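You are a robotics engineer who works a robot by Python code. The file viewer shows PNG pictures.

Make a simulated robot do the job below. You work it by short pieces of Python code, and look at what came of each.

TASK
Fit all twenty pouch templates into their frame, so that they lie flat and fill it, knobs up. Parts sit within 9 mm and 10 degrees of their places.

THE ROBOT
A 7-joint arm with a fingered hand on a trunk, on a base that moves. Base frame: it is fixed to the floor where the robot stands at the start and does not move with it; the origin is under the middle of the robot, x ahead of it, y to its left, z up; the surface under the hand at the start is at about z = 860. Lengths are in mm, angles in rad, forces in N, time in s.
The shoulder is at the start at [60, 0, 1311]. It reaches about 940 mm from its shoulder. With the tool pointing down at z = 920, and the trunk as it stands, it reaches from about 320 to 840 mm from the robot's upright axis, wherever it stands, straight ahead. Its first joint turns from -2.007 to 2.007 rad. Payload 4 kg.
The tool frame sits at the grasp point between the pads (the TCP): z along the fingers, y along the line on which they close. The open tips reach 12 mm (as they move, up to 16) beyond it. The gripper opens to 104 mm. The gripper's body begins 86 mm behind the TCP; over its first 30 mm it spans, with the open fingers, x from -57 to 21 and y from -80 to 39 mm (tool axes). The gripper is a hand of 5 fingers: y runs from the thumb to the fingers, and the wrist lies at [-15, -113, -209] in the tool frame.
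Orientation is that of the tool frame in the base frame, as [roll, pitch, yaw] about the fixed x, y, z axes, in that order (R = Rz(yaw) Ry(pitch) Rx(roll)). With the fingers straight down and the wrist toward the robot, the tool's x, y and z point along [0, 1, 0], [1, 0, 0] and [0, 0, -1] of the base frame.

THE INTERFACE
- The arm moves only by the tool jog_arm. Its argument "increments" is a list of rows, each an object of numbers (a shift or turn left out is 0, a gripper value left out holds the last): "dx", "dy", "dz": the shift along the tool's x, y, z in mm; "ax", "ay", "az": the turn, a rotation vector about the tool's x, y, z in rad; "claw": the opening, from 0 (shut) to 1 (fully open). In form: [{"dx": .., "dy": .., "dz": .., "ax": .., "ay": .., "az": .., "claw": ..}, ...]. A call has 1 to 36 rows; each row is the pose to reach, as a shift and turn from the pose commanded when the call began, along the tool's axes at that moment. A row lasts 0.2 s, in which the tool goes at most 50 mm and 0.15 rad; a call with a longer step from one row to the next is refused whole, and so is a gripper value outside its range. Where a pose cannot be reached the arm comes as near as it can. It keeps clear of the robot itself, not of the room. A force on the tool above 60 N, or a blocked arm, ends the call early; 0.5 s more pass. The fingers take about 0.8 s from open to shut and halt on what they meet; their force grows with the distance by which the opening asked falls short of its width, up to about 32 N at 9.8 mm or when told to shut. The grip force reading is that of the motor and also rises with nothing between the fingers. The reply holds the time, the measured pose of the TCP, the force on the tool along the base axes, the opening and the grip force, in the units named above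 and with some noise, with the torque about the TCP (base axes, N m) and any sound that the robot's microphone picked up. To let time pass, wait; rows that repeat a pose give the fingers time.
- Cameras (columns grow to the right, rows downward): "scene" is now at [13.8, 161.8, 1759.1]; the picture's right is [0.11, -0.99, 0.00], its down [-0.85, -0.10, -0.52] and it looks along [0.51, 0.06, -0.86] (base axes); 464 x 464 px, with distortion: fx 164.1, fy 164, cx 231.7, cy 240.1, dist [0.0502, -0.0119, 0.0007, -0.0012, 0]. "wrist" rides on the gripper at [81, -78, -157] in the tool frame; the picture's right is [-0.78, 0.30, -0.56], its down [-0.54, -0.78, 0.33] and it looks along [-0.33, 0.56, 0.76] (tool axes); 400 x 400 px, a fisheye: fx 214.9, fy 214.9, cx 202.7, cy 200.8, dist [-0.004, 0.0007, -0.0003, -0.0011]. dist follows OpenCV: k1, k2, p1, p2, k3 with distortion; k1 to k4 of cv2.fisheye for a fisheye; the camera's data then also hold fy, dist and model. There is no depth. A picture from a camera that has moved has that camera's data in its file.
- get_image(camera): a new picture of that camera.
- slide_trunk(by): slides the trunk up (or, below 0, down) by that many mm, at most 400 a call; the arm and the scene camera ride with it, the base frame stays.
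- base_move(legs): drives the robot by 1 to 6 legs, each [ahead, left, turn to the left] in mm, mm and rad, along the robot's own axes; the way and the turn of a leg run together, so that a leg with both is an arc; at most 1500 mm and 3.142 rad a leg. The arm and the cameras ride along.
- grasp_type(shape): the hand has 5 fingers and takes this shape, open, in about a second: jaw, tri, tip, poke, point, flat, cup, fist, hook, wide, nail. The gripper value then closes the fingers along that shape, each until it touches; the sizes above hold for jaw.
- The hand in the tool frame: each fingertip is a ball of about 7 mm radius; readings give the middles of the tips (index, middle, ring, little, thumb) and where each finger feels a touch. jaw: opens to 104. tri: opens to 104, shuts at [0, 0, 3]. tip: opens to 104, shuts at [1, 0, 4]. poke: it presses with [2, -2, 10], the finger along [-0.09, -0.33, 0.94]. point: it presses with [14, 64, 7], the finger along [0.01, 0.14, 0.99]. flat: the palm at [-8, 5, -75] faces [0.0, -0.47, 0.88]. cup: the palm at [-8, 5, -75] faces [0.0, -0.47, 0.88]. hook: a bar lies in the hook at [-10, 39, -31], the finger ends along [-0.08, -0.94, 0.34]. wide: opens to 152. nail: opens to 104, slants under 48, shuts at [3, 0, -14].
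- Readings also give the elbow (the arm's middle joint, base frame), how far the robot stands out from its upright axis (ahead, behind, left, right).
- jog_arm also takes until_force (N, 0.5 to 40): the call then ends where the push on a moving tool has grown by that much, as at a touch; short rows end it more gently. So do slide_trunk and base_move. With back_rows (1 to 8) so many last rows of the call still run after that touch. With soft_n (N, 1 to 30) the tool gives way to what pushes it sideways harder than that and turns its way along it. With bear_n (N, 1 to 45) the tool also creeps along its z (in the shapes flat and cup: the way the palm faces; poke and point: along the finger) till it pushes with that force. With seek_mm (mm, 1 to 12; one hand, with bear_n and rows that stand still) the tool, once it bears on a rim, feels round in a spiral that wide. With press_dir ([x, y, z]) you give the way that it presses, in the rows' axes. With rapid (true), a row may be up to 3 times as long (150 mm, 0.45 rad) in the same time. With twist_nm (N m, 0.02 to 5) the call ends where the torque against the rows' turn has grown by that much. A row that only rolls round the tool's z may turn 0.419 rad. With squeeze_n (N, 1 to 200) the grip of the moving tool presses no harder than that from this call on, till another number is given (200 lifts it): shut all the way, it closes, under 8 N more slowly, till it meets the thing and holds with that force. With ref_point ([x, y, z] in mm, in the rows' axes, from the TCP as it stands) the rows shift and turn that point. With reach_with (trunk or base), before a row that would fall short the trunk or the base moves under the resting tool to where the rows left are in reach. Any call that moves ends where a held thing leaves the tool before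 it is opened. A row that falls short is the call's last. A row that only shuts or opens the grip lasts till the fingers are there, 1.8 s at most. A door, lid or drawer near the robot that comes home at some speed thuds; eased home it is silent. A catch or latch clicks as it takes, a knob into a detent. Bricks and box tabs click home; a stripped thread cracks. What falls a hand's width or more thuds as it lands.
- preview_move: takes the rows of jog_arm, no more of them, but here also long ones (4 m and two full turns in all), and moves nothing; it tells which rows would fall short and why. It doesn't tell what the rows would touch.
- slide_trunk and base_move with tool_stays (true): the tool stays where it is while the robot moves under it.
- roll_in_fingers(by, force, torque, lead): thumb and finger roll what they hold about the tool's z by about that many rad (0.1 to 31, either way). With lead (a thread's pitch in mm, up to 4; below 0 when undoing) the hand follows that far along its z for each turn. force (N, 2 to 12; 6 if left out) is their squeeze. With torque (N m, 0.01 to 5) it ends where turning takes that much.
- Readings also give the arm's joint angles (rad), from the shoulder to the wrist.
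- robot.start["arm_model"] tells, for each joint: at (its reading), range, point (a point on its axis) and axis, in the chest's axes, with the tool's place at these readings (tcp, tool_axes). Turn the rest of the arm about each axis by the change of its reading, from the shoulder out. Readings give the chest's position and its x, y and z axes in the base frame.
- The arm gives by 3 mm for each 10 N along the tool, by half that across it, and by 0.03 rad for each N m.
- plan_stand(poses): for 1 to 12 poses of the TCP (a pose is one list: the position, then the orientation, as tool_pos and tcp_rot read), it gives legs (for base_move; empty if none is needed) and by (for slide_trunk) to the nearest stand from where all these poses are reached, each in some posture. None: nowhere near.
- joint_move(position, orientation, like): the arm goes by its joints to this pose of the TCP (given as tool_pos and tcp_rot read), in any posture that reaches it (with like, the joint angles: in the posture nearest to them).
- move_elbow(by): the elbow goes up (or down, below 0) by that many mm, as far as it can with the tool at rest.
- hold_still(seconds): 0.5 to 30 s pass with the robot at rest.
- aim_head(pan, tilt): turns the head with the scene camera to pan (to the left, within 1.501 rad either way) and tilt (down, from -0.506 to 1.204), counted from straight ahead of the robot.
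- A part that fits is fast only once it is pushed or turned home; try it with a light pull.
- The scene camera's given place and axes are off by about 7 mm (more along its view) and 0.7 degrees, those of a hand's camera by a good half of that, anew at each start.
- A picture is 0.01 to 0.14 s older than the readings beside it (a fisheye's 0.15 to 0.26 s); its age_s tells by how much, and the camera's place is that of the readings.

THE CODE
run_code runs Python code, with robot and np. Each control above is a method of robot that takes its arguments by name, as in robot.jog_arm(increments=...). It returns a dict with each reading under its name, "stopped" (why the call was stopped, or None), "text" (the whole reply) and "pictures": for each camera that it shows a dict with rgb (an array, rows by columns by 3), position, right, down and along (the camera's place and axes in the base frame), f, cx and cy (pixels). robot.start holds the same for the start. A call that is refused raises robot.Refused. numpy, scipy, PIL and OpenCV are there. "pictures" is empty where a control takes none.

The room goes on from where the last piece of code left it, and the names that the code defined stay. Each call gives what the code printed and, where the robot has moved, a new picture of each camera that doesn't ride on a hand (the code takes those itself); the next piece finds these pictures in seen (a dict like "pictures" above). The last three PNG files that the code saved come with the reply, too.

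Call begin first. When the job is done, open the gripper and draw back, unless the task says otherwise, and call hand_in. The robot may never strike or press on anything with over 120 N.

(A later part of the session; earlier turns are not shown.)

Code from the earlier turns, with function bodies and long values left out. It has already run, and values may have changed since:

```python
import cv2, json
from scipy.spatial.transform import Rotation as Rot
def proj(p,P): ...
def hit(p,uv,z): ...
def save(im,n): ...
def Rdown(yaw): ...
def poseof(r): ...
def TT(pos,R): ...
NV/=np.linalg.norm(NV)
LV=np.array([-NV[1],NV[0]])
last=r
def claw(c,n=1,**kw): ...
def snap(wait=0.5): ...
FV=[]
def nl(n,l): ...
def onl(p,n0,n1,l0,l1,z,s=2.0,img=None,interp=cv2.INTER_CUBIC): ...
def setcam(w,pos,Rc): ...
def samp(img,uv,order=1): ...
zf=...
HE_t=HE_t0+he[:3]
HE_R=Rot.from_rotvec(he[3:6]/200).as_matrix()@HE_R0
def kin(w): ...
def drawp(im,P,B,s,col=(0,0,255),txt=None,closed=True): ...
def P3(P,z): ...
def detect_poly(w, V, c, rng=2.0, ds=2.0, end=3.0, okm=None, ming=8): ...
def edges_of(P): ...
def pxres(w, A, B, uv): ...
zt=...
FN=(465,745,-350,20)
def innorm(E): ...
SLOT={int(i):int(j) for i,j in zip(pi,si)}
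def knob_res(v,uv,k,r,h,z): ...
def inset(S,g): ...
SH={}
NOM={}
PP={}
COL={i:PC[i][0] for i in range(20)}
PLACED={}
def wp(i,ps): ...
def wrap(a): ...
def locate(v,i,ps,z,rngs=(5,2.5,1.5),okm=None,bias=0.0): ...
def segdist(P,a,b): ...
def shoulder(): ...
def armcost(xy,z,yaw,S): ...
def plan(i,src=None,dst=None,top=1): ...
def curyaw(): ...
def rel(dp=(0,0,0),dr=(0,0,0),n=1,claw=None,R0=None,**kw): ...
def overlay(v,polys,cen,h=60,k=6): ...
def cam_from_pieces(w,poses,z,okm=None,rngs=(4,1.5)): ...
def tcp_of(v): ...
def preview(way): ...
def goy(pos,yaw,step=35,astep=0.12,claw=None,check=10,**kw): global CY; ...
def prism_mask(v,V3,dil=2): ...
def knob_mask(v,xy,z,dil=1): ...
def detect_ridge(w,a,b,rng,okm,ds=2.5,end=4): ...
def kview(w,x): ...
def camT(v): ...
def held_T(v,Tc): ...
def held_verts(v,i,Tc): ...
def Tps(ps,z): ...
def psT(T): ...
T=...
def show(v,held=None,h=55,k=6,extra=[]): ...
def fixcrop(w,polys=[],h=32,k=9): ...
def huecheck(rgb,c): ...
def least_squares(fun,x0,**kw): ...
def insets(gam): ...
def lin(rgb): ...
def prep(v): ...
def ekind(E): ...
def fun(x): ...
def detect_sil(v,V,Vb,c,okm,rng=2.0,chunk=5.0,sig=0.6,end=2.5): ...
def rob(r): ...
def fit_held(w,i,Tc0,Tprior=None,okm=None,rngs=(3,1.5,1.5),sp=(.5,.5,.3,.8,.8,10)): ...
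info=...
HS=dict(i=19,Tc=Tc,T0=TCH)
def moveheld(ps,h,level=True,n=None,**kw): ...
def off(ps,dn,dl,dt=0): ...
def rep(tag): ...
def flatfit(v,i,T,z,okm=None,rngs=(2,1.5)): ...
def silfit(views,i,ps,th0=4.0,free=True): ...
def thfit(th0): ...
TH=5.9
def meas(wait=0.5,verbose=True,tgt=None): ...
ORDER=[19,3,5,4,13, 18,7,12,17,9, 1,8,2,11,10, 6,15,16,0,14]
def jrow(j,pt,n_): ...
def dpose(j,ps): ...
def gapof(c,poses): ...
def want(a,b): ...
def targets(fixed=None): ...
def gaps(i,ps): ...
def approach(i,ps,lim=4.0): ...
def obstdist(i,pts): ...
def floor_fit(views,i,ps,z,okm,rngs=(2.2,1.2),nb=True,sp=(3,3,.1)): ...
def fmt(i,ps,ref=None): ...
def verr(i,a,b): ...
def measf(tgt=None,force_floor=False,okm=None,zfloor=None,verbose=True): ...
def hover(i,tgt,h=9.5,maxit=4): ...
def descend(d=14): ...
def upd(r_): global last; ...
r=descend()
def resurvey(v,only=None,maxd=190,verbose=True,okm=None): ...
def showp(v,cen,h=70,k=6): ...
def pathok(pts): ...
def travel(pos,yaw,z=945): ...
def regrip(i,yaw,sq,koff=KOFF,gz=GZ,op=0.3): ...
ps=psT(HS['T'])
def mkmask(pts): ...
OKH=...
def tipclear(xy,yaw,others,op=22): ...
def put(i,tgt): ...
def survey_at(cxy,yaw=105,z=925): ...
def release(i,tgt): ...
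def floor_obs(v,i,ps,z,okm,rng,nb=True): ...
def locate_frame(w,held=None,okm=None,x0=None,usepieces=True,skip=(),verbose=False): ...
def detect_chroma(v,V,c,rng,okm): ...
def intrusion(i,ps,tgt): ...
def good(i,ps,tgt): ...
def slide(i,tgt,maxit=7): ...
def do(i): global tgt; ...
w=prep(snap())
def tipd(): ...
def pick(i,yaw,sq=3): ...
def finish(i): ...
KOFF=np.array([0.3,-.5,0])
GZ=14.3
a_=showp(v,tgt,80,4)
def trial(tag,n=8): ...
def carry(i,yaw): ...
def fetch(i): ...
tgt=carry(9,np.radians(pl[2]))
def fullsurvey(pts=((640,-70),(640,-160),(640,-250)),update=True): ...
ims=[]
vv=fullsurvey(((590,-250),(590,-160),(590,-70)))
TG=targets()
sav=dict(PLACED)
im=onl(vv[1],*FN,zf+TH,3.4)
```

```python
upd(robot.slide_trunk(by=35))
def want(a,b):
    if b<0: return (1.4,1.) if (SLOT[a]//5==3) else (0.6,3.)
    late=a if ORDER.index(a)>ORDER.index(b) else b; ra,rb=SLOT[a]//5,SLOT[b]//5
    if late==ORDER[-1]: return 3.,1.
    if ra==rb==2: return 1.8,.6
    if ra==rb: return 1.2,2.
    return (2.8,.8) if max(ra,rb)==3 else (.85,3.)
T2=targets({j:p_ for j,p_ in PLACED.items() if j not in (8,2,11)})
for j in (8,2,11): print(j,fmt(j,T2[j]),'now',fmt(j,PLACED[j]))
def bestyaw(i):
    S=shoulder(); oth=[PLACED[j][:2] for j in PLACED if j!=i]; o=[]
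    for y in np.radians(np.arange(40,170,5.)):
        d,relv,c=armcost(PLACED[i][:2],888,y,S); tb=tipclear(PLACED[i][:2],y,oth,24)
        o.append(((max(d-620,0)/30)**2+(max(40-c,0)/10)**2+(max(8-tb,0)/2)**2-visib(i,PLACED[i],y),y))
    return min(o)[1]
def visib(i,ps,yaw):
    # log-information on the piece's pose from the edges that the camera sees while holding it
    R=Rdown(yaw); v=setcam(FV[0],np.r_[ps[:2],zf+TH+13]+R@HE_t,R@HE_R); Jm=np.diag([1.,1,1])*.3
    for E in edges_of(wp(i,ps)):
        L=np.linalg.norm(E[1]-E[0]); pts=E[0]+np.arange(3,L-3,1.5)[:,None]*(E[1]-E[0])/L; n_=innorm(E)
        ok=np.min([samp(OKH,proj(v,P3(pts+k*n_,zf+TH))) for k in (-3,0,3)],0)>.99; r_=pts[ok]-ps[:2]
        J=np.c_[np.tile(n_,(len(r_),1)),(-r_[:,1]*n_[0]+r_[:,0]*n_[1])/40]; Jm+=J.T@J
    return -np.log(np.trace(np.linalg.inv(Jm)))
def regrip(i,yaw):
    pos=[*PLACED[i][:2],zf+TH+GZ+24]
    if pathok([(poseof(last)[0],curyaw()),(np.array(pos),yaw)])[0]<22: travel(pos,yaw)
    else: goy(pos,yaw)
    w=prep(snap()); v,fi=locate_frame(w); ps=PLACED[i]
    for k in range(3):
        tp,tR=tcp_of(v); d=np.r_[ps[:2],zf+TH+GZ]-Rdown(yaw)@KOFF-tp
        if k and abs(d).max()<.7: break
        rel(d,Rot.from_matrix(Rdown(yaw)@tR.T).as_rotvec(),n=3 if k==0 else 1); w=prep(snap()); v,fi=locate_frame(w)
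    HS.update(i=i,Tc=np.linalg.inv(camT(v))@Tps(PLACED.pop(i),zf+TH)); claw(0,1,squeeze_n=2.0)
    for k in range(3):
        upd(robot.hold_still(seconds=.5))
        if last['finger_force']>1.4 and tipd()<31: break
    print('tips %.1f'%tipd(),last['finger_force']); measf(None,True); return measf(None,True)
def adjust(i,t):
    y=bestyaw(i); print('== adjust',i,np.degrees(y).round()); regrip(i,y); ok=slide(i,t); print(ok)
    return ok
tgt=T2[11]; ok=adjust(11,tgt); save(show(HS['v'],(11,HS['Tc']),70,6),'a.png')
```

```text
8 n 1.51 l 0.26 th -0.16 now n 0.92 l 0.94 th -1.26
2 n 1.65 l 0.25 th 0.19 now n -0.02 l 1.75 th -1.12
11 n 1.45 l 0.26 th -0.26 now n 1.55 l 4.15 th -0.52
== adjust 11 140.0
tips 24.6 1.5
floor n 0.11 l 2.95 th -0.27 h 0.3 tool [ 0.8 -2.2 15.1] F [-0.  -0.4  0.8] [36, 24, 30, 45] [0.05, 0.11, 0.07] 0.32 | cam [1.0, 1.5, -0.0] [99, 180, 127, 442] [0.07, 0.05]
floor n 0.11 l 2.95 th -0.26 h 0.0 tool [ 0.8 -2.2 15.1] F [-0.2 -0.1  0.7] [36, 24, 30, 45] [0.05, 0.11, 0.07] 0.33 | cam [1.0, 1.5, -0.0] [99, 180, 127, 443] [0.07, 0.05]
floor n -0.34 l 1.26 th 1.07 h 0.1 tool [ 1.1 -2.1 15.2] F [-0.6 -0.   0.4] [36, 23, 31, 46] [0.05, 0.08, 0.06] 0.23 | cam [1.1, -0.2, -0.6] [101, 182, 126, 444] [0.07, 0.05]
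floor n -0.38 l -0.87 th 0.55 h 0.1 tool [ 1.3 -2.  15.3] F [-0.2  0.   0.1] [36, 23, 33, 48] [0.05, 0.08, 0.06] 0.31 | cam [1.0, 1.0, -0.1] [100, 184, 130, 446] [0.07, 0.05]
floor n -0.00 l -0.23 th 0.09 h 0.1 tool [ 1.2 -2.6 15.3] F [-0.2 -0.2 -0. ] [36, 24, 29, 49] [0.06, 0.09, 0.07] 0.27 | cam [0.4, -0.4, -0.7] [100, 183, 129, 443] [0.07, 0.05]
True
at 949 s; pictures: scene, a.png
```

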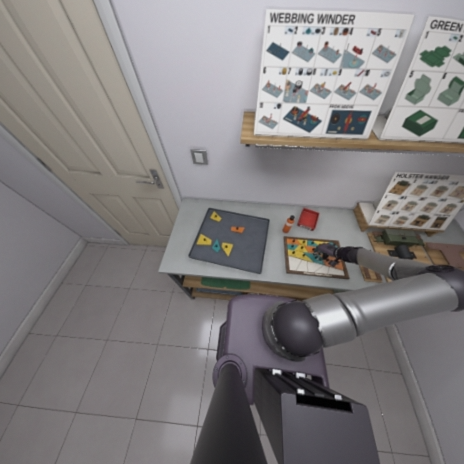

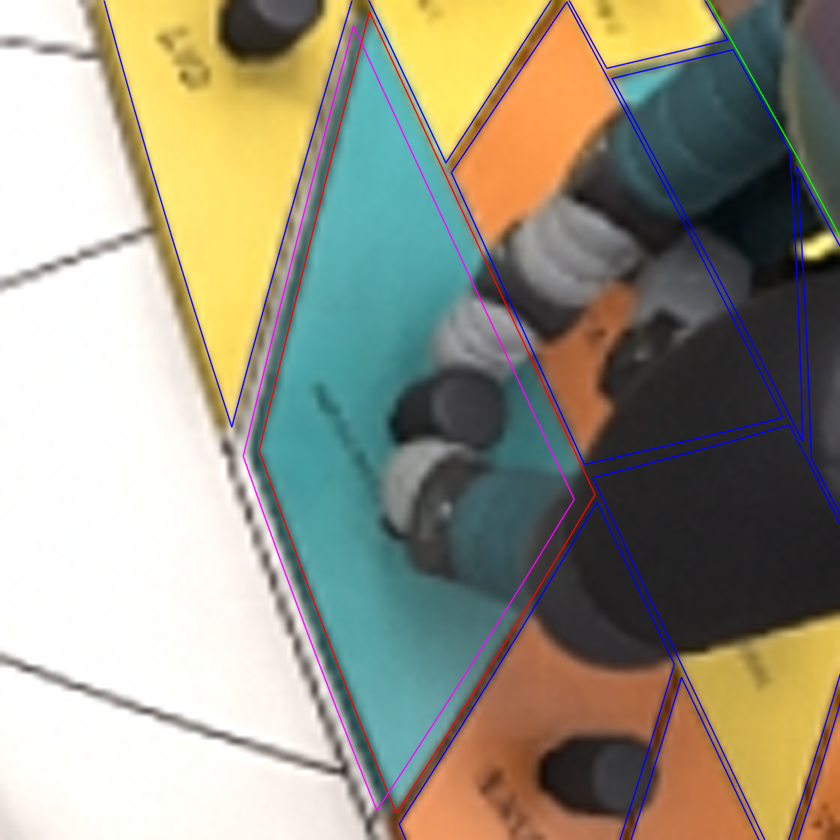

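```python
v=release(11,tgt)
for i in (2,8):
    tgt=T2[i]; ok=adjust(i,tgt)
    if not ok: save(show(HS['v'],(i,HS['Tc']),70,6),'a.png'); raise Exception('check')
    v=release(i,tgt)
vv=fullsurvey(((570,-80),(570,-180)))
def want(a,b):
    if b<0: return 1.4,1.
    late=a if ORDER.index(a)>ORDER.index(b) else b; ra,rb=SLOT[a]//5,SLOT[b]//5
    if late==ORDER[-1]: return 3.,1.
    if ra==rb: return 1.2,2.
    return 2.0,.6
TG=targets(); sav=dict(PLACED)
for j in ORDER[15:]:
    ap,g=approach(j,TG[j],6); print(j,fmt(j,TG[j]),gaps(j,TG[j]),'entry %.1f'%g); PLACED[j]=TG[j]
PLACED.clear(); PLACED.update(sav)
im=onl(vv[0],*FN,zf+TH,3.4)
for j in PLACED: drawp(im,wp(j,PLACED[j]),FN,3.4)
save(im,'a.png')
```

```text
released 11 n 0.22 l 0.02 th -0.09 (held: n -0.00 l -0.23 th 0.09) {'n': [36, 41, 58, 50], 'sd': [0.05, 0.07, 0.07], 'res': 0.31, 'b': -0.2} {2: [5.1, 4.0], 9: [1.0, 1.1], 10: [1.2, 1.8], 12: [0.9, 0.5], 17: [0.6, 1.1]}
  moved? 17 n 0.33 l 0.05 th 0.50 {'n': [34, 32, 59, 31], 'sd': [0.04, 0.06, 0.11], 'res': 0.28, 'b': -0.29}
  moved? 8 n -0.08 l 0.34 th 0.52 {'n': [5, 32, 15, 0], 'sd': [0.15, 0.16, 0.27], 'res': 0.2, 'b': 0.01}
== adjust 2 130.0
tips 26.4 1.7
floor n 0.33 l 1.94 th -0.29 h 0.0 tool [ 0.5 -0.4 14.1] F [ 0.3 -0.4  0.1] [42, 20, 13, 32] [0.06, 0.11, 0.1] 0.28 | cam [1.1, -0.4, -1.5] [98, 228, 41, 412] [0.05, 0.04]
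floor n 0.37 l 1.94 th -0.27 h 0.0 tool [ 0.5 -0.4 14.1] F [ 0.1  0.3 -0. ] [42, 20, 13, 32] [0.06, 0.1, 0.1] 0.26 | cam [1.2, -0.4, -1.5] [97, 227, 40, 407] [0.05, 0.04]
floor n -0.72 l 0.95 th -2.84 h -0.0 tool [ 1.8 -0.5 14.1] F [-0.2 -0.1 -0.5] [43, 20, 11, 32] [0.07, 0.1, 0.1] 0.27 | cam [0.6, -0.3, -0.2] [94, 228, 39, 398] [0.05, 0.04]
floor n 0.68 l -0.25 th 0.88 h 0.2 tool [ 1.2 -0.3 14. ] F [-0.7 -0.4  0.2] [42, 20, 12, 32] [0.06, 0.09, 0.09] 0.29 | cam [1.1, -1.1, -0.4] [97, 225, 33, 409] [0.05, 0.04]
floor n -0.03 l 0.83 th 0.74 h 0.2 tool [ 1.1 -0.2 14. ] F [ 0.3 -0.  -0.3] [42, 20, 13, 32] [0.06, 0.09, 0.08] 0.18 | cam [1.4, 0.3, -0.8] [99, 223, 36, 410] [0.05, 0.04]
floor n -0.41 l -0.45 th 0.43 h -0.6 tool [ 1.3 -0.4 13.4] F [-0.2 -0.1 -0.4] [43, 19, 13, 32] [0.06, 0.09, 0.08] 0.21 | cam [1.0, -0.6, 0.0] [92, 227, 35, 396] [0.05, 0.04]
floor n 0.26 l -0.43 th 0.05 h 0.1 tool [ 1.3 -0.6 13.5] F [-0.   0.3 -0. ] [43, 19, 13, 32] [0.06, 0.09, 0.08] 0.23 | cam [1.0, 0.2, -1.0] [97, 228, 38, 404] [0.05, 0.04]
True
released 2 n 0.49 l -0.42 th -0.14 (held: n 0.26 l -0.43 th 0.05) {'n': [43, 49, 22, 32], 'sd': [0.05, 0.1, 0.08], 'res': 0.18, 'b': -0.12} {11: [0.9, 1.5], 12: [0.4, 0.2], 8: [2.9, 4.2]}
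  moved? 12 n 0.72 l -0.31 th -0.64 {'n': [52, 31, 14, 32], 'sd': [0.05, 0.07, 0.12], 'res': 0.24, 'b': -0.26}
  moved? 8 n -0.36 l -0.11 th 0.47 {'n': [44, 32, 28, 22], 'sd': [0.06, 0.08, 0.15], 'res': 0.31, 'b': -0.05}
  moved? 10 n -0.65 l -0.01 th 0.26 {'n': [34, 35, 0, 41], 'sd': [0.14, 0.14, 0.16], 'res': 0.23, 'b': -0.09}
== adjust 8 135.0
tips 24.1 2.2
floor n -1.37 l 0.33 th 1.33 h 0.2 tool [ 0.9 -2.5 14.8] F [-0.1 -0.3  0.9] [44, 14, 7, 22] [0.08, 0.07, 0.14] 0.25 | cam [0.9, -1.1, -1.1] [83, 165, 16, 343] [0.07, 0.05]
floor n -1.37 l 0.34 th 1.38 h -0.0 tool [ 0.9 -2.5 14.8] F [ 0.  -0.4  0.4] [44, 14, 7, 22] [0.08, 0.07, 0.14] 0.24 | cam [0.9, -1.1, -1.1] [83, 165, 16, 337] [0.07, 0.05]
floor n -0.19 l -0.02 th 0.60 h 0.4 tool [ 1.2 -2.6 14.8] F [-0.1  0.1 -0.4] [44, 14, 8, 22] [0.06, 0.07, 0.12] 0.14 | cam [-0.4, -0.1, -0.9] [83, 167, 15, 347] [0.07, 0.05]
floor n -0.38 l 0.38 th -0.59 h 0.2 tool [ 1.  -2.6 14.8] F [-0.1  0.2  0.1] [44, 14, 7, 22] [0.07, 0.08, 0.13] 0.19 | cam [-0.3, -0.1, -1.0] [83, 168, 15, 342] [0.07, 0.04]
floor n 0.22 l -0.72 th -0.03 h -0.4 tool [ 1.2 -2.4 14.4] F [ 0.3 -0.2  2.2] [44, 14, 7, 22] [0.07, 0.07, 0.13] 0.21 | cam [0.4, -0.5, -0.1] [82, 168, 16, 341] [0.07, 0.04]
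True
released 8 n 0.17 l -0.99 th -0.32 (held: n 0.22 l -0.72 th -0.03) {'n': [44, 32, 28, 22], 'sd': [0.05, 0.07, 0.13], 'res': 0.19, 'b': -0.07} {2: [1.2, 1.7], 7: [0.6, 0.9], 12: [1.9, 1.8], -1: [1.8, 1.5]}
5 n 0.46 l 0.66 th 0.19 | change 0.1 {'n': [47, 26, 25, 21], 'sd': [0.06, 0.08, 0.13], 'res': 0.44, 'b': -0.38}
4 n 1.08 l 1.07 th 0.15 | change 0.2 {'n': [17, 23, 22, 26], 'sd': [0.07, 0.07, 0.22], 'res': 0.23, 'b': -0.24}
13 n 0.89 l 0.51 th -0.06 | change 0.3 {'n': [49, 31, 6, 23], 'sd': [0.06, 0.08, 0.13], 'res': 0.15, 'b': -0.36}
7 n 1.46 l 0.82 th -0.02 | change 0.5 {'n': [20, 31, 34, 22], 'sd': [0.06, 0.07, 0.14], 'res': 0.21, 'b': -0.6}
12 n 1.81 l 1.33 th -0.42 | change 0.2 {'n': [95, 62, 26, 49], 'sd': [0.03, 0.06, 0.09], 'res': 0.28, 'b': -0.32}
17 n 1.38 l 1.07 th -0.51 | change 0.1 {'n': [65, 41, 118, 62], 'sd': [0.03, 0.05, 0.08], 'res': 0.26, 'b': -0.35}
9 n 0.97 l 0.47 th 0.09 | change 0.3 {'n': [53, 39, 22, 32], 'sd': [0.05, 0.06, 0.11], 'res': 0.24, 'b': -0.26}
1 n 1.17 l -0.21 th -0.02 | change 0.2 {'n': [21, 44, 49, 52], 'sd': [0.06, 0.06, 0.09], 'res': 0.28, 'b': -0.25}
10 n 1.04 l 0.20 th 0.22 | change 0.3 {'n': [34, 43, 19, 41], 'sd': [0.06, 0.07, 0.09], 'res': 0.17, 'b': -0.03}
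11 n 1.88 l 0.10 th -0.43 | change 0.4 {'n': [72, 82, 110, 100], 'sd': [0.04, 0.05, 0.05], 'res': 0.42, 'b': -0.36}
2 n 2.28 l -0.29 th 0.02 | change 0.2 {'n': [77, 95, 44, 32], 'sd': [0.04, 0.07, 0.06], 'res': 0.22, 'b': -0.12}
8 n 1.98 l -0.69 th -0.30 | change 0.4 {'n': [44, 32, 28, 22], 'sd': [0.06, 0.07, 0.13], 'res': 0.2, 'b': -0.15}
6 n 0.65 l 0.35 th 0.03 {1: [2.3, 2.3], -1: [1.5, 1.5, 1.2, 1.2], 10: [2.3, 2.2]} entry 2.3
15 n 0.62 l -0.20 th 0.05 {6: [1.2, 1.1], 10: [2.0, 2.0], 11: [2.5, 2.4], -1: [1.4, 1.5]} entry 2.2
16 n 0.97 l -1.49 th 0.05 {2: [2.7, 2.7], 11: [2.3, 1.8], 15: [1.1, 1.2], -1: [1.8, 1.8]} entry 2.4
0 n 0.78 l -1.96 th 0.05 {-1: [1.6, 1.6], 16: [1.2, 1.2], 2: [2.8, 2.8]} entry 2.8
14 n 0.68 l -0.48 th 0.02 {0: [2.9, 2.9], 2: [3.2, 3.2], 8: [3.1, 2.7], -1: [1.5, 1.5, 1.3, 1.3]} entry 2.0
at 994 s; pictures: scene, a.png
```

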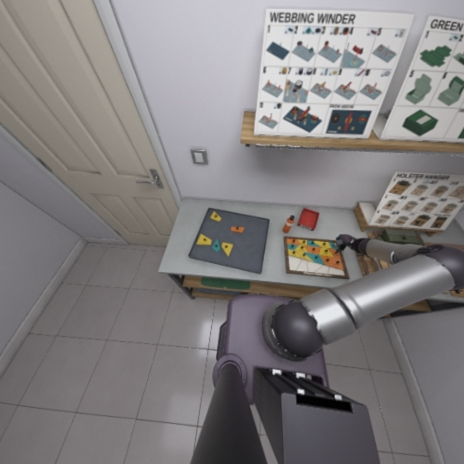

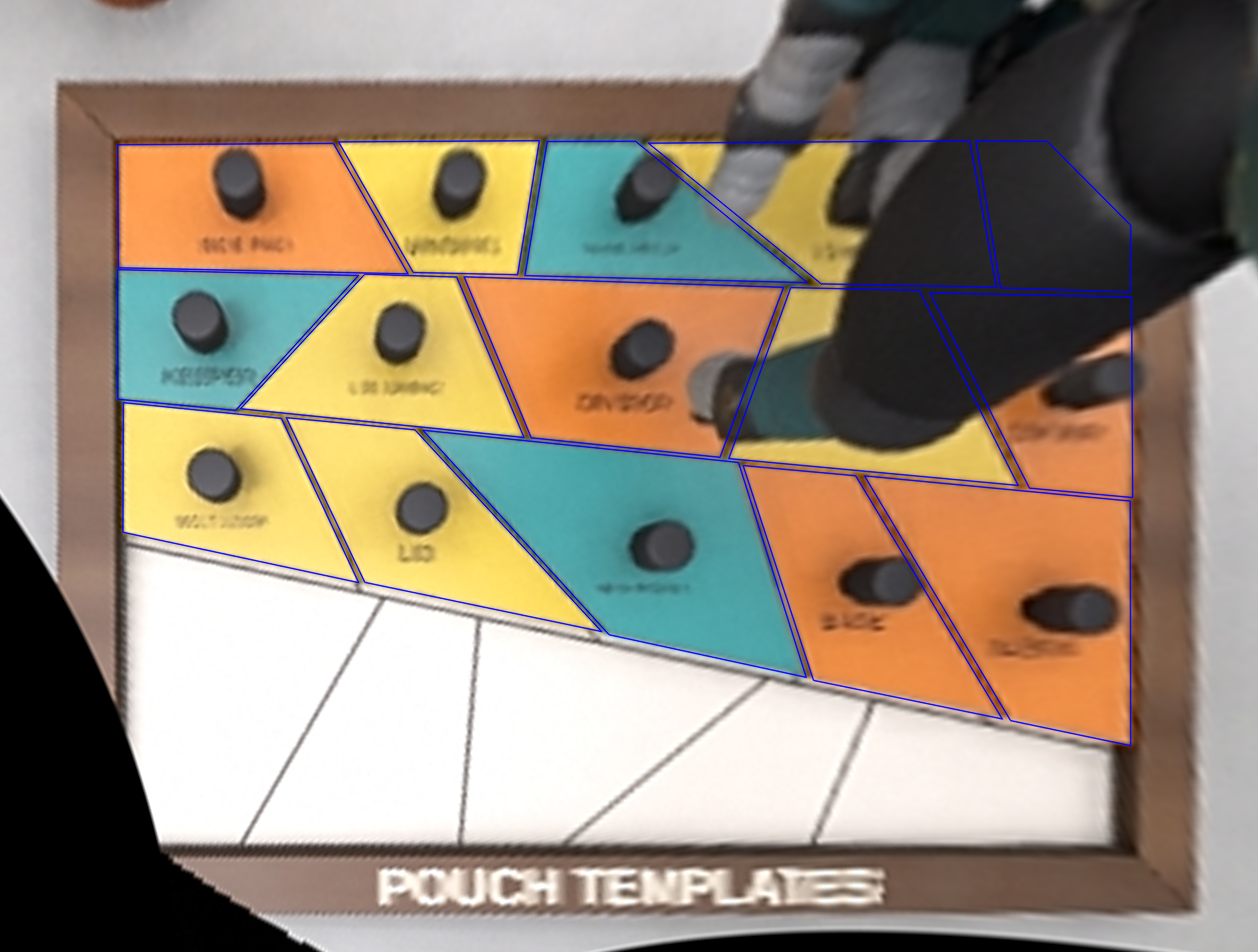

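```python
_approach=approach
def approach(i,ps,lim=None): 
    if i==ORDER[-1]: return _approach(i,ps,4.)
    ap,_=_approach(i,np.r_[ps[:2]+nl(1.3,12),ps[2]],2.); return ap,_
def hover_obs(v,i,T,rng):
    V=P3(SH[i],0)@T[:3,:3].T+T[:3,3]; Vb=V-TH*T[:3,2]; E=edges_of(V[:,:2]); z=T[2,3]
    tanv=np.array([-(v['position'][:2]-e.mean(0))@innorm(e) for e in E])/(v['position'][2]-z)
    D=detect_sil(v,V,Vb,COL[i],OKH,rng); keep=np.ones(len(D),bool); cen=proj(v,T[:3,3])
    if len(D):
        pts=hit(v,D[:,2:4],zf+TH)[:,:2]
        for j,p_ in PLACED.items():
            if COL[j]!=COL[i]: continue
            Q=wp(j,p_).astype(np.float32); keep&=np.array([cv2.pointPolygonTest(Q,(float(a),float(b)),True)<-3.5 for a,b in pts])
        keep&=tanv[D[:,0].astype(int)]<.33
    D1=detect_poly(v,V,COL[i],rng,ds=2.5,okm=OKH,ming=4); D1=D1[tanv[D1[:,0].astype(int)]>=.33]
    return np.vstack([D[keep],np.c_[D1[:,0],np.zeros(len(D1)),D1[:,1:3],np.full(len(D1),.35)]])
def fit_hover(v,i,Tc0,Tprior,sp=(.35,.35,.9,.8,.8,6)):
    S3=P3(SH[i],0); kc=np.array([0,0,11.5]); C=camT(v)
    def mk(x):
        R=Rot.from_rotvec(np.radians([x[3],x[4],0])).as_matrix()@Rot.from_rotvec(np.radians([0,0,x[5]])).as_matrix()
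        return Tprior@TT(kc-R@kc+x[:3],R)
    Dl=np.linalg.inv(Tprior)@Tc0; rv=np.degrees(Rot.from_matrix(Dl[:3,:3]).as_rotvec()); x=np.r_[Dl[:3,3]-kc+Dl[:3,:3]@kc,rv,0]
    for it,rng in enumerate((3,1.5,1.2)):
        D=hover_obs(v,i,C@mk(x),rng)
        if len(D)<4: return Tc0,dict(n=len(D),fail=True,x=None,res=9)
        e=D[:,0].astype(int); e2=(e+1)%len(S3); dz=D[:,1:2]*[0,0,TH]
        def raw(x):
            T=C@mk(x); return pxres(v,(S3[e]-dz)@T[:3,:3].T+T[:3,3],(S3[e2]-dz)@T[:3,:3].T+T[:3,3],D[:,2:4])-x[6]
        for sc in ((3,1) if it==0 else (1,)):
            f=least_squares(lambda x:np.r_[rob(raw(x)/D[:,4]/sc)*sc,x/(*sp,.12)],x); x=f.x
    return mk(x),dict(x=x.round(1).tolist(),n=np.bincount(e,minlength=len(S3)).tolist(),res=round(float(np.median(abs(raw(x)))),2))
def meas(wait=0.5,verbose=True,tgt=None):
    i=HS['i']; w=prep(snap(wait)); v,fi=locate_frame(w,(i,HS['Tc']))
    Tc,hi=fit_hover(v,i,HS['Tc'],HS['T0']); HS['Tc']=Tc; T=held_T(v,Tc); HS.update(v=v,T=T,hi=hi,fi=fi)
    d=psT(T)-(NOM[i] if tgt is None else tgt)
    if verbose: print('off n %.2f l %.2f th %.2f h %.2f'%(d[:2]@NV,d[:2]@LV,np.degrees(wrap(d[2])),T[2,3]-zf-TH),'F',np.round(last['mean force'],1),'w',last['width'],'| hand',hi.get('x'),hi['n'],hi['res'],'| cam',fi['x'][:3],fi['n'])
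    return T
def fetch(i):
    t=targets()[i]; ps_=plan(i,dst=t,top=60); sc=[p_[0]-1.5*visib(i,t,np.radians(p_[2])) for p_ in ps_]; pl=ps_[int(np.argmin(sc))]
    print('== piece',i,pl,round(visib(i,t,np.radians(pl[2])),2)); pick(i,np.radians(pl[1]),2.0); return carry(i,np.radians(pl[2]))
i=6; v=do(i); save(showp(v,tgt,80,5),'a.png')
```

```text
== piece 6 (np.float64(0.71), 185, 3, [617.0, 62.0, 146.0], [504.0, -54.0, 205.0], 99, 41) 2.33
found 6 n -0.01 l 0.01 th 0.10 {'n': [22, 15, 44, 27], 'res': 0.08, 'bias': -0.1} [-0.9  0.3 -0.  -0.7  0.2 -0. ] 294
at knob [ 0.1 -0.   0.6] tips 26.0 f 2.0 n -0.56 l -0.64 th 0.11 [4, 3, 13, 8] tool [ 0.7 -1.4 13.7]
lifted {'x': [0.1, 0.1, 0.2, -0.2, 0.3, 0.5, 0.1], 'n': [4, 3, 13, 8], 'res': 0.06, 'sd': [0.22, 0.17, 0.24]}
entry n 1.62 l 13.88 th 0.00 clear 3.1
off n 2.15 l 1.41 th -1.58 h 24.26 F [-0.1  0.1 -0.1] w 8.7 | hand [0.5, -0.2, -0.3, 0.4, -0.1, -1.1, 0.1] [4, 3, 13, 8] 0.15 | cam [-0.7, -0.5, 0.0] [52, 157, 119, 557]
off n -0.01 l 0.64 th 0.34 h 10.44 F [-0.2 -0.2 -0. ] w 8.7 | hand [0.5, -0.0, 0.3, 0.6, 0.2, -0.8, 0.3] [4, 3, 22, 16] 0.17 | cam [-0.8, 1.0, 0.5] [51, 162, 122, 507]
floor n 1.34 l 15.27 th -0.11 h -0.7 tool [ 1.1 -1.4 12.7] F [-0.   0.1  0.2] [13, 10, 44, 27] [0.08, 0.1, 0.15] 0.4 | cam [-0.1, 0.0, -0.6] [51, 153, 126, 488] [0.06, 0.06]
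floor n 0.06 l -0.02 th -0.25 h 0.1 tool [ 1.1 -1.7 12.8] F [-0.1  0.2  0.4] [13, 10, 30, 27] [0.08, 0.07, 0.15] 0.34 | cam [0.2, 0.1, -0.0] [27, 143, 117, 427] [0.06, 0.07]
released 6 n -0.31 l -0.05 th -0.52 (held: n 0.06 l -0.02 th -0.25) {'n': [47, 15, 44, 22], 'sd': [0.04, 0.08, 0.11], 'res': 0.15, 'b': -0.01} {1: [2.6, 2.9], -1: [1.6, 0.8, 1.3, 1.1], 10: [2.6, 2.1]}
at 1043 s; pictures: scene, a.png
```

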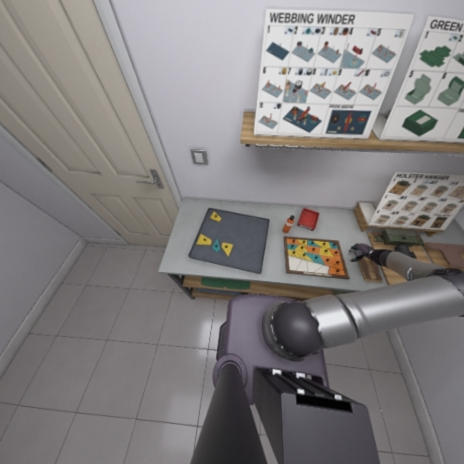

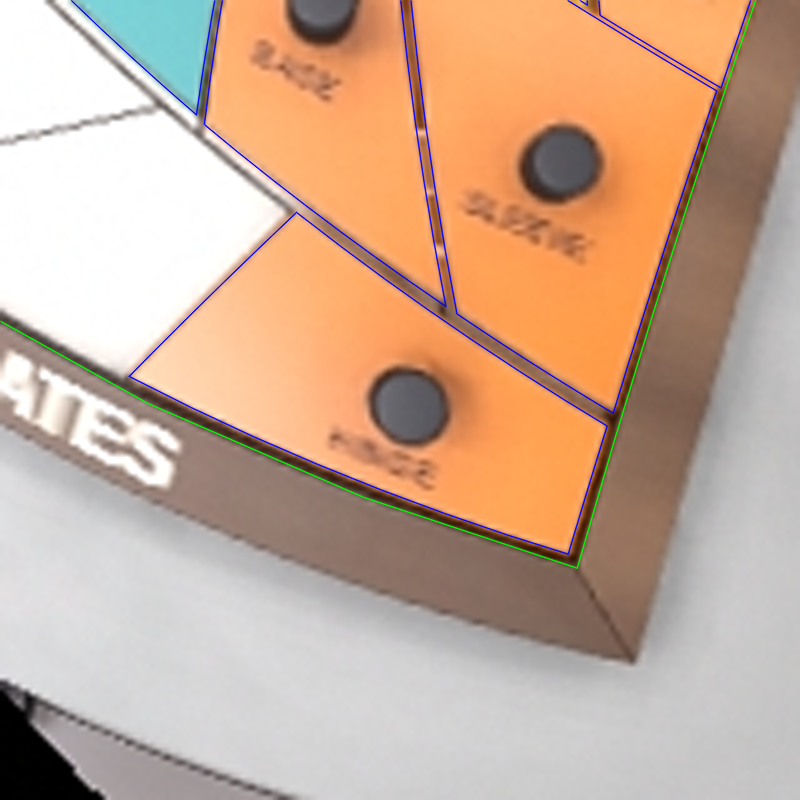

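```python
ims=[]
for i in (15,16):
    v=do(i); ims.append(showp(v,tgt,80,4)); save(np.hstack(ims[-2:]),'a.png')
print(plan(0,dst=targets()[0],top=3),last['chest position'])
```

```text
== piece 15 (np.float64(3.82), 240, -13, [611.0, 100.0, 193.0], [501.0, -76.0, 166.0], 30, 30) 2.25
found 15 n 0.13 l 0.03 th -0.06 {'n': [20, 27, 17, 26], 'res': 0.08, 'bias': -0.07} [-0.2  0.2 -0.8  0.2  0.1 -0.4] 179
at knob [ 0.4 -0.2  0.1] tips 24.9 f 2.2 n 0.59 l -0.59 th 0.91 [2, 5, 5, 11] tool [ 0.3 -1.8 14.2]
lifted {'x': [0.2, -0.0, 0.2, 0.7, -0.2, -0.4, 0.1], 'n': [3, 5, 5, 11], 'res': 0.06, 'sd': [0.26, 0.23, 0.47]}
entry n 1.62 l 13.88 th 0.00 clear 3.1
off n 1.63 l -0.49 th -0.72 h 23.75 F [ 0.4  0.2 -0.3] w 11.3 | hand [0.5, -0.2, -0.4, -0.5, -0.2, -1.4, 0.2] [3, 5, 11, 12] 0.15 | cam [0.2, 0.6, 0.6] [57, 188, 151, 775]
off n -0.82 l 1.40 th -0.15 h 9.70 F [-0.3  0.2 -0.5] w 11.3 | hand [0.4, -0.1, -0.3, -0.2, 0.1, -1.4, 0.1] [3, 5, 11, 14] 0.13 | cam [-0.3, -0.2, -0.8] [57, 192, 140, 762]
off n -0.18 l 0.76 th 3.19 h 10.25 F [ 0.1 -0.3 -0.6] w 10.8 | hand [0.0, 0.2, 0.1, 0.4, 0.3, 1.9, 0.1] [3, 5, 11, 15] 0.11 | cam [-0.3, -0.1, -0.7] [57, 191, 142, 762]
off n 0.65 l -0.87 th -1.09 h 9.17 F [-0.2 -0.3 -0.4] w 10.2 | hand [0.3, -0.1, -0.3, -1.3, -0.3, 0.4, 0.1] [2, 6, 11, 15] 0.12 | cam [-1.4, 0.3, 0.3] [57, 182, 132, 740]
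off n -0.59 l 0.23 th -0.42 h 9.71 F [ 0.   0.1 -0.4] w 10.2 | hand [0.3, 0.1, 0.0, -0.7, 0.3, 0.1, 0.2] [3, 5, 11, 14] 0.14 | cam [0.6, 0.3, 0.7] [57, 183, 136, 757]
floor n 1.96 l 13.23 th -1.70 h -1.0 tool [ 1.2 -1.6 13.1] F [ 0.  -0.1  0.4] [6, 16, 17, 26] [0.12, 0.11, 0.13] 0.29 | cam [0.8, -1.0, -0.5] [57, 178, 145, 718] [0.04, 0.04]
floor n 0.28 l 0.30 th -0.18 h -0.1 tool [ 1.  -2.3 13. ] F [-0.4  0.4  0.2] [6, 15, 17, 25] [0.1, 0.09, 0.11] 0.25 | cam [-0.9, 0.2, 0.6] [57, 172, 139, 663] [0.05, 0.05]
floor n 0.31 l 0.31 th -0.05 h -0.4 tool [ 1.2 -2.3 12.7] F [ 0.4 -0.   1.6] [7, 17, 17, 27] [0.1, 0.08, 0.1] 0.21 | cam [-0.8, 0.1, 0.6] [57, 173, 138, 661] [0.05, 0.05]
floor n -0.41 l 0.07 th 0.04 h 0.4 tool [ 1.3 -2.3 12.7] F [ 0.2 -0.1  0.4] [6, 14, 17, 26] [0.1, 0.09, 0.11] 0.28 | cam [-0.4, 0.5, -0.4] [57, 172, 135, 660] [0.05, 0.05]
released 15 n -0.88 l 0.28 th -0.03 (held: n -0.41 l 0.07 th 0.04) {'n': [43, 27, 17, 47], 'sd': [0.06, 0.07, 0.1], 'res': 0.12, 'b': -0.24} {6: [1.2, 0.9], 10: [2.9, 3.0], 11: [3.4, 3.3], -1: [0.6, 0.6]}
  moved? 18 n 0.25 l 0.30 th 0.44 {'n': [17, 18, 33, 39], 'sd': [0.07, 0.09, 0.17], 'res': 0.36, 'b': -0.34}
  moved? 10 n 0.41 l 0.26 th 0.33 {'n': [34, 40, 19, 41], 'sd': [0.06, 0.07, 0.08], 'res': 0.25, 'b': -0.28}
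== piece 16 (np.float64(3.12), 65, 157, [504.0, -69.0, 295.0], [526.0, 89.0, 176.0], 99, 21) 2.44
found 16 n 0.06 l 0.15 th 0.18 {'n': [16, 25, 23, 38], 'res': 0.14, 'bias': -0.24} [ 0.2  1.7  1.6 -0.1  0.6 -0.4] 273
at knob [ 0.1 -1.  -0.4] tips 26.1 f 1.8 n 0.77 l -0.53 th 0.19 [5, 9, 3, 9] tool [-0.5  1.  14.7]
lifted {'x': [-0.3, -0.1, 0.3, 0.2, -1.3, -0.2, 0.2], 'n': [5, 9, 2, 8], 'res': 0.06, 'sd': [0.24, 0.21, 0.34]}
entry n 1.62 l 13.88 th 0.00 clear 3.2
off n 2.79 l 1.95 th -0.53 h 22.94 F [ 0.   0.1 -0.3] w 12.0 | hand [-0.5, 0.3, 0.3, -0.0, -0.2, -0.6, 0.2] [10, 13, 1, 9] 0.1 | cam [0.9, 0.1, 0.3] [33, 177, 280, 398]
off n -0.53 l 0.40 th 0.07 h 9.41 F [ 0.   0.3 -0.1] w 12.0 | hand [-0.5, 0.3, 0.4, 0.2, -0.2, -0.6, 0.2] [10, 13, 1, 9] 0.08 | cam [1.1, -0.1, 0.2] [31, 161, 266, 342]
floor n 0.05 l 14.02 th 3.90 h -2.1 tool [ 0.7 -0.  12.2] F [0.1 0.1 0.5] [16, 11, 5, 30] [0.15, 0.09, 0.21] 0.3 | cam [1.8, 0.2, -0.5] [30, 150, 254, 309] [0.07, 0.12]
floor n 0.24 l 0.17 th -0.48 h 0.3 tool [ 0.9 -0.3 12.2] F [ 0.3 -0.1  0.2] [16, 10, 5, 30] [0.13, 0.1, 0.27] 0.15 | cam [0.2, -1.5, -0.9] [30, 163, 278, 349] [0.06, 0.11]
floor n 0.20 l 0.20 th -0.52 h 0.2 tool [ 0.9 -0.3 12.2] F [-0.4 -0.2 -0.2] [16, 9, 5, 30] [0.12, 0.11, 0.32] 0.17 | cam [0.1, -1.5, -1.0] [30, 163, 275, 350] [0.06, 0.11]
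floor n -0.09 l 0.34 th -0.82 h 0.1 tool [ 1.1 -0.3 12.2] F [0.5 0.3 1.6] [16, 10, 6, 30] [0.11, 0.1, 0.24] 0.16 | cam [0.2, -1.3, -1.0] [30, 162, 279, 339] [0.06, 0.11]
floor n -0.77 l -0.70 th -0.21 h 0.3 tool [ 1.3 -0.1 12.2] F [-0.5  0.   0.1] [16, 11, 6, 30] [0.12, 0.1, 0.23] 0.29 | cam [0.1, 0.9, -2.2] [30, 162, 275, 333] [0.06, 0.11]
floor n -0.24 l -0.03 th -0.20 h 0.0 tool [ 1.3 -0.3 12.3] F [-0.2 -0.1  1.6] [16, 13, 7, 30] [0.1, 0.09, 0.19] 0.18 | cam [1.4, 0.3, -1.4] [30, 162, 275, 338] [0.06, 0.11]
released 16 n 0.08 l -0.24 th -0.05 (held: n -0.24 l -0.03 th -0.20) {'n': [16, 49, 54, 41], 'sd': [0.05, 0.07, 0.08], 'res': 0.16, 'b': -0.03} {2: [2.6, 2.7], 11: [2.2, 1.9], 15: [1.1, 1.1], -1: [1.8, 1.7]}
[(np.float64(14.29), 95, 200, [687.0, -37.0, 71.0], [558.0, 126.0, 174.0], 99, 12), (np.float64(15.44), 100, 205, [682.0, -32.0, 72.0], [564.0, 131.0, 178.0], 99, 13), (np.float64(16.96), 105, 210, [678.0, -27.0, 74.0], [568.0, 136.0, 181.0], 99, 15)] [67.1, 150.7, 1310.6]
at 1131 s; pictures: scene, a.png
```

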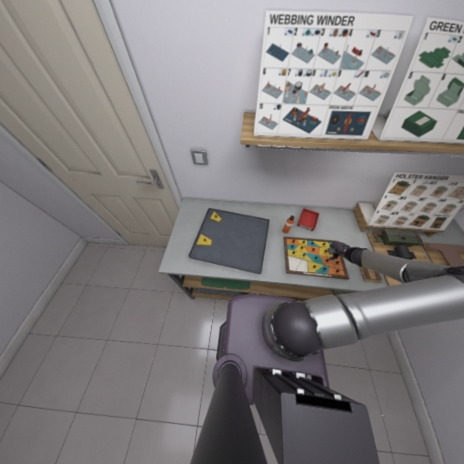

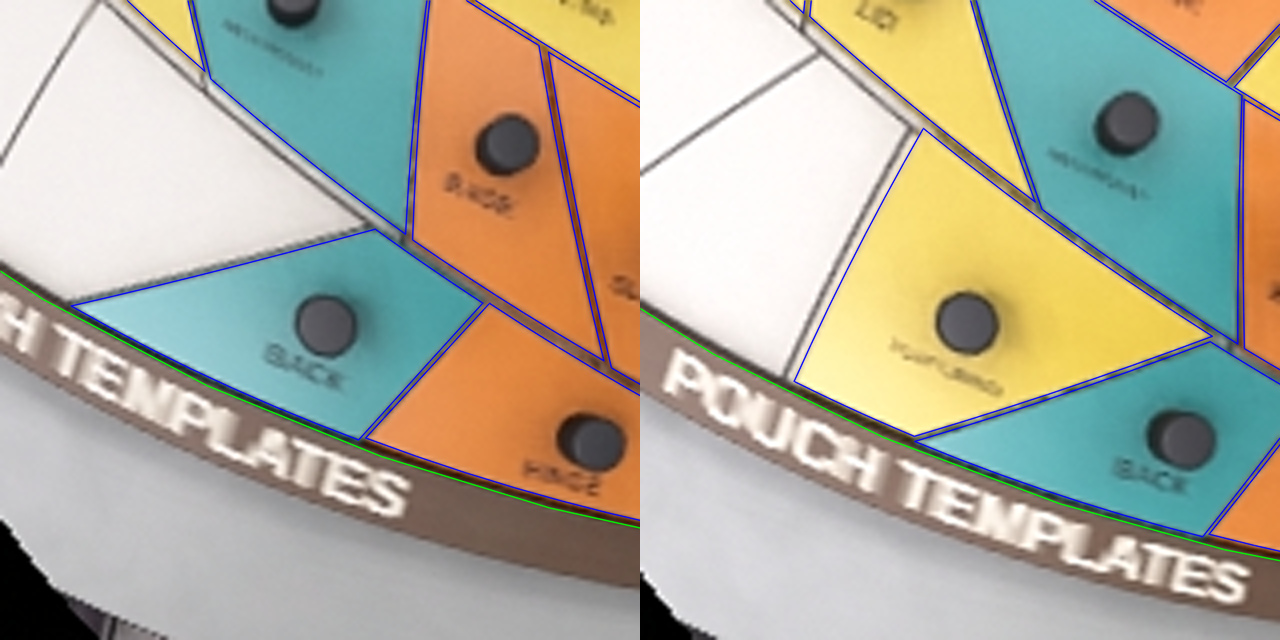

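```python
S=shoulder(); print([(y,np.round(armcost(PP[0][:2],885,np.radians(y),S))) for y in (110,120,130,140)])
pick(0,np.radians(122),2.0)
travel([*nl(600,280),905],np.radians(122+70),z=928)
r=rel((0,0,-10),n=2); r=descend(16); print(r['stopped'],r['tool_pos'])
w=prep(snap()); v=kin(w); T=held_T(v,HS['Tc']); PP[0]=psT(T); print(T[2,3]-zt,np.degrees(PP[0][2]))
claw(0.2); claw(0.3); rel((0,0,30),n=2); w=prep(snap()); v=kin(w); ps,info=locate(v,0,PP[0],zt); print(fmt(0,ps,PP[0]),info); PP[0]=ps
a_=overlay(v,[(P3(wp(0,ps),zt),(255,0,0))],[*ps[:2],zt],80,4)
i=0; v=do(i); save(np.hstack([a_,showp(v,tgt,80,4)]),'a.png')
```

```text
[(110, array([675., -22.,  70.])), (120, array([671., -12.,  62.])), (130, array([671.,  -2.,  57.])), (140, array([675.,   8.,  55.]))]
found 0 n 0.01 l -0.05 th 0.04 {'n': [39, 42, 6, 33], 'res': 0.09, 'bias': -0.11} [ 0.6  0.9 -0.6  0.   0.3 -0.8] 100
at knob [-0.1  0.   0.5] tips 26.3 f 1.7 n -1.59 l 0.09 th 0.55 [12, 13, 4, 2] tool [ 0.9 -2.  13.8]
lifted {'x': [-0.0, -0.1, 0.0, 0.5, -1.9, 1.3, 0.0], 'n': [12, 13, 4, 2], 'res': 0.06, 'sd': [0.15, 0.25, 0.18]}
Traceback (most recent call last):
  File "code72", line 4, in <module>
    travel([*nl(600,280),905],np.radians(122+70),z=928)
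    ~~~~~~^^^^^^^^^^^^^^^^^^^^^^^^^^^^^^^^^^^^^^^^^^^^^
  File "code46", line 17, in travel
    if np.linalg.norm(p_-poseof(last)[0])>3 or abs(y_-curyaw())>.03: goy(p_,y_)
                                                                     ~~~^^^^^^^
  File "code25", line 14, in goy
    raise Exception('move fell short '+str(e)+r_['text'])
Exception: move fell short (array([ -77.25215146, -104.70179781,   -0.5       ]), array([-0.00842733,  0.00459026,  0.54501086]))time: 1149.8
tool_pos: [579.8, 535.8, 928.5]
tcp_rot: [3.133, 0.004, 2.806]
force: [-0.4, -0.1, -0.5]
moment: [-0.04, 0.0, -0.02]
width: 10.5
finger_force: 2.6
shape: tip
fingertips: [[0.2, 11.6, 3.4], [-9.6, -4.2, -50.5], [-25.0, -7.3, -59.1], [-35.7, -8.3, -65.1], [0.9, -15.0, 3.3]]
touch: [[1.0, 5.1, 4.4], -, -, -, [-0.1, -9.6, 3.2]]
joint angles: [0.38, 1.536, 1.037, 1.449, 1.573, -0.394, -2.993]
elbow: [471.4, 127.5, 1312.2]
out of reach, approached as far as the arm can: row 7 (row 7: joint 7 at its end (1 is at the shoulder); short by 23.0 mm and 0.087 rad)
joints allow a turn about the tool's z of: [0.0, 0.0]
trunk travel left (down, up): [-891.0, 99.0]
robot x, y, heading: [66.1, 155.0, 0.271]
stands out: [661.0, 276.0, 276.0, 276.0]
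chest position: [67.4, 152.5, 1299.8]
chest axes: [[0.9635, 0.2678, -0.0021], [-0.2678, 0.9635, -0.0007], [0.0018, 0.0013, 1.0]]
head pan, tilt: [0.113, 1.026]
at 1150 s; pictures: scene
```

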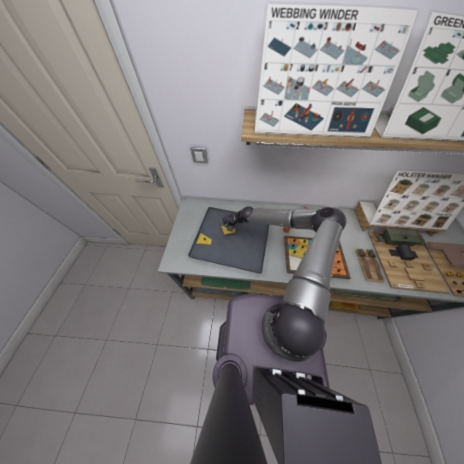

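```python
CY=np.radians(161); p0=poseof(last)[0]
print(preview([(np.r_[p0[:2],905],Rdown(np.radians(150))),(np.r_[p0[:2],880],Rdown(np.radians(150)))]))
goy(np.r_[p0[:2],897],np.radians(150)); print(last['joint angles'])
r=descend(20); print(r['stopped'],r['tool_pos'])
w=prep(snap()); v=kin(w); T=held_T(v,HS['Tc']); PP[0]=psT(T); print(T[2,3]-zt,np.degrees(PP[0][2]))
assert abs(T[2,3]-zt)<3.5
claw(0.2); claw(0.3); rel((0,0,30),n=2); w=prep(snap()); v=kin(w); ps,info=locate(v,0,PP[0],zt); print(fmt(0,ps,PP[0]),info); PP[0]=ps
save(overlay(v,[(P3(wp(0,ps),zt),(255,0,0))],[*ps[:2],zt],80,4),'a.png'); print(last['joint angles'])
```

```text
every row is in reach
fingertips at the last pose, as now bent (base frame): [[583.0, 546.0, 875.0], [585.0, 528.0, 930.0], [597.0, 518.0, 938.0], [606.0, 511.0, 944.0], [571.0, 523.0, 876.0]]
[0.335, 1.55, 0.972, 1.461, 1.187, -0.405, -2.438]
stopped in row 16: the force on the tool changed by as much as was asked; the commanded pose now lies on the row's line, as far along as the tool got [579.5, 535.7, 882.7]
0.18732140898464422 -75.66324434239816
n -0.70 l -0.23 th -1.42 {'n': [39, 42, 7, 32], 'res': 0.07, 'bias': -0.17}
[0.332, 1.501, 0.967, 1.484, 1.232, -0.401, -2.442]
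at 1158 s; pictures: scene, a.png
```

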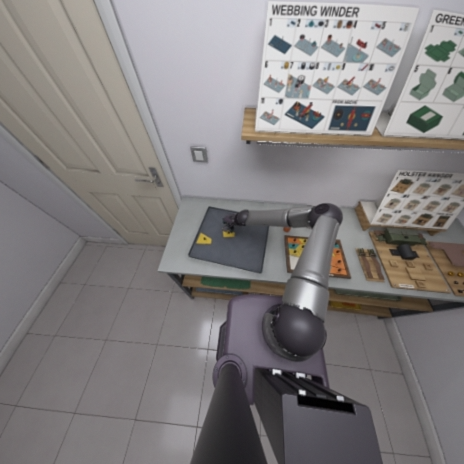

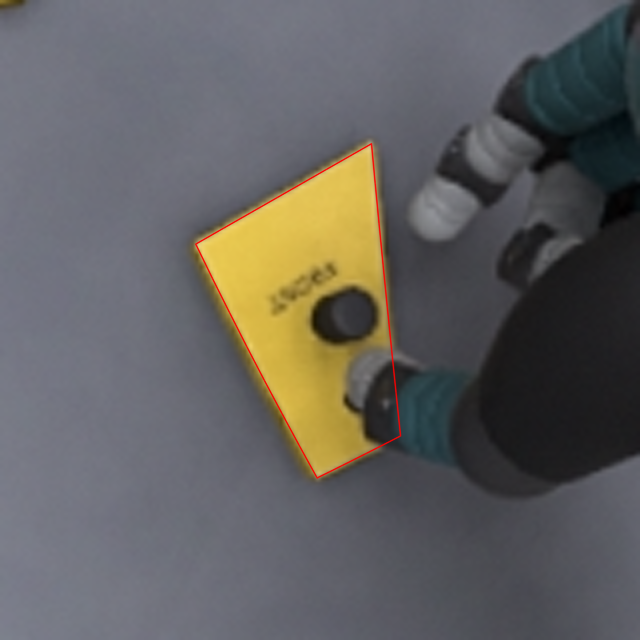

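```python
p0=poseof(last)[0]; goy(np.r_[p0[:2],960],np.radians(140)); print(last['joint angles'])
goy([*nl(580,280),960],np.radians(95)); print(last['joint angles'])
upd(robot.move_elbow(by=200)); print(last['joint angles'],last['elbow'],last['tool_pos'],last['chest position'])
print(plan(0,dst=targets()[0],top=3))
```

```text
[0.361, 1.452, 1.061, 1.58, 1.08, -0.581, -2.157]
[0.473, 1.546, 1.112, 2.04, 0.731, -1.363, -1.15]
[-0.274, 0.941, 0.23, 2.042, 0.918, -0.648, -0.421] [365.2, 316.6, 1510.1] [484.2, 427.3, 961.8] [68.8, 153.2, 1304.5]
[(np.float64(1.21), 55, 132, [585.0, -74.0, 217.0], [448.0, 58.0, 164.0], 99, 28), (np.float64(1.22), 60, 137, [576.0, -69.0, 214.0], [456.0, 63.0, 158.0], 99, 28), (np.float64(1.29), 50, 127, [594.0, -79.0, 221.0], [439.0, 53.0, 165.0], 99, 27)]
at 1164 s; pictures: scene
```

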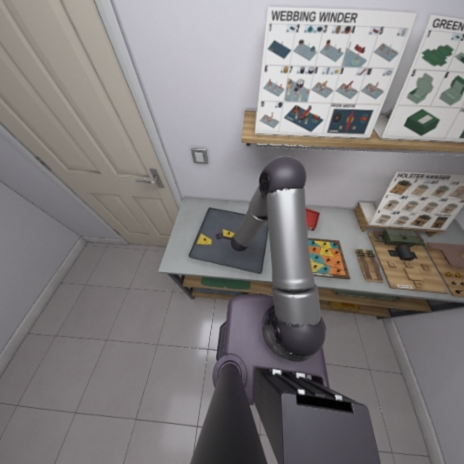

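```python
i=0; v=do(i); save(showp(v,tgt,80,5),'a.png'); print(last['joint angles'])
t=targets()[14]; print(fmt(14,t),gaps(14,t),approach(14,t)[1])
```

```text
== piece 0 (np.float64(1.29), 50, 127, [594.0, -79.0, 221.0], [439.0, 53.0, 165.0], 99, 27) 1.95
found 0 n -0.04 l 0.18 th -0.38 {'n': [39, 18, 13, 53], 'res': 0.07, 'bias': -0.19} [-0.4 -0.5  1.4  0.4 -0.7 -1.6] 172
at knob [-0.3  0.3 -0.5] tips 26.5 f 2.1 n -0.56 l 1.27 th 1.60 [12, 3, 1, 12] tool [ 0.5 -2.3 14.8]
lifted {'x': [-0.4, 0.2, 0.5, 0.4, -1.0, -3.8, 0.3], 'n': [12, 4, 2, 12], 'res': 0.09, 'sd': [0.23, 0.19, 0.26]}
entry n 1.91 l 13.80 th 0.00 clear 3.6
off n -1.16 l -0.28 th 1.88 h 22.03 F [-0.2 -0.  -0.4] w 10.0 | hand [-0.4, 0.7, 0.1, 0.2, -0.4, -1.9, 0.3] [24, 4, 0, 12] 0.08 | cam [0.6, -0.6, -1.2] [0, 159, 196, 347]
off n -0.64 l -0.13 th -0.02 h 10.03 F [-0.1 -0.4 -0.1] w 10.0 | hand [-0.4, 0.8, 0.0, 0.4, -0.3, -1.9, 0.2] [24, 4, 0, 12] 0.06 | cam [0.4, -0.0, -1.9] [0, 154, 165, 326]
floor n -0.07 l 14.09 th -0.25 h -2.8 tool [ 2.2 -2.8 11.9] F [-0.3  0.4 -0.4] [39, 11, 3, 38] [0.09, 0.12, 0.16] 0.2 | cam [1.2, -0.2, -1.6] [0, 144, 162, 315] [0.07, 0.1]
floor n -0.33 l 0.58 th -0.54 h -0.1 tool [ 2.2 -2.9 11.8] F [-0.2  0.4  1. ] [39, 11, 4, 38] [0.07, 0.1, 0.16] 0.2 | cam [0.2, -0.7, -1.0] [0, 152, 171, 378] [0.06, 0.1]
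floor n 0.11 l -0.06 th -0.17 h 0.4 tool [ 2.6 -2.9 11.8] F [0.1 0.3 0.4] [39, 11, 4, 39] [0.07, 0.1, 0.16] 0.21 | cam [2.6, 0.1, -0.4] [0, 155, 164, 387] [0.06, 0.1]
released 0 n 0.25 l -0.25 th 0.09 (held: n 0.11 l -0.06 th -0.17) {'n': [28, 42, 15, 48], 'sd': [0.06, 0.05, 0.13], 'res': 0.23, 'b': -0.12} {-1: [1.9, 1.9], 16: [0.9, 1.1], 2: [2.3, 2.3]}
[1.079, 1.168, 0.375, 1.669, -1.03, -0.171, 0.147]
n 0.59 l -0.77 th 0.01 {0: [3.2, 3.3], 2: [3.2, 3.2], 8: [3.2, 2.8], -1: [1.4, 1.4, 1.6, 1.6]} 1.9969399166308182
at 1195 s; pictures: scene, a.png
```

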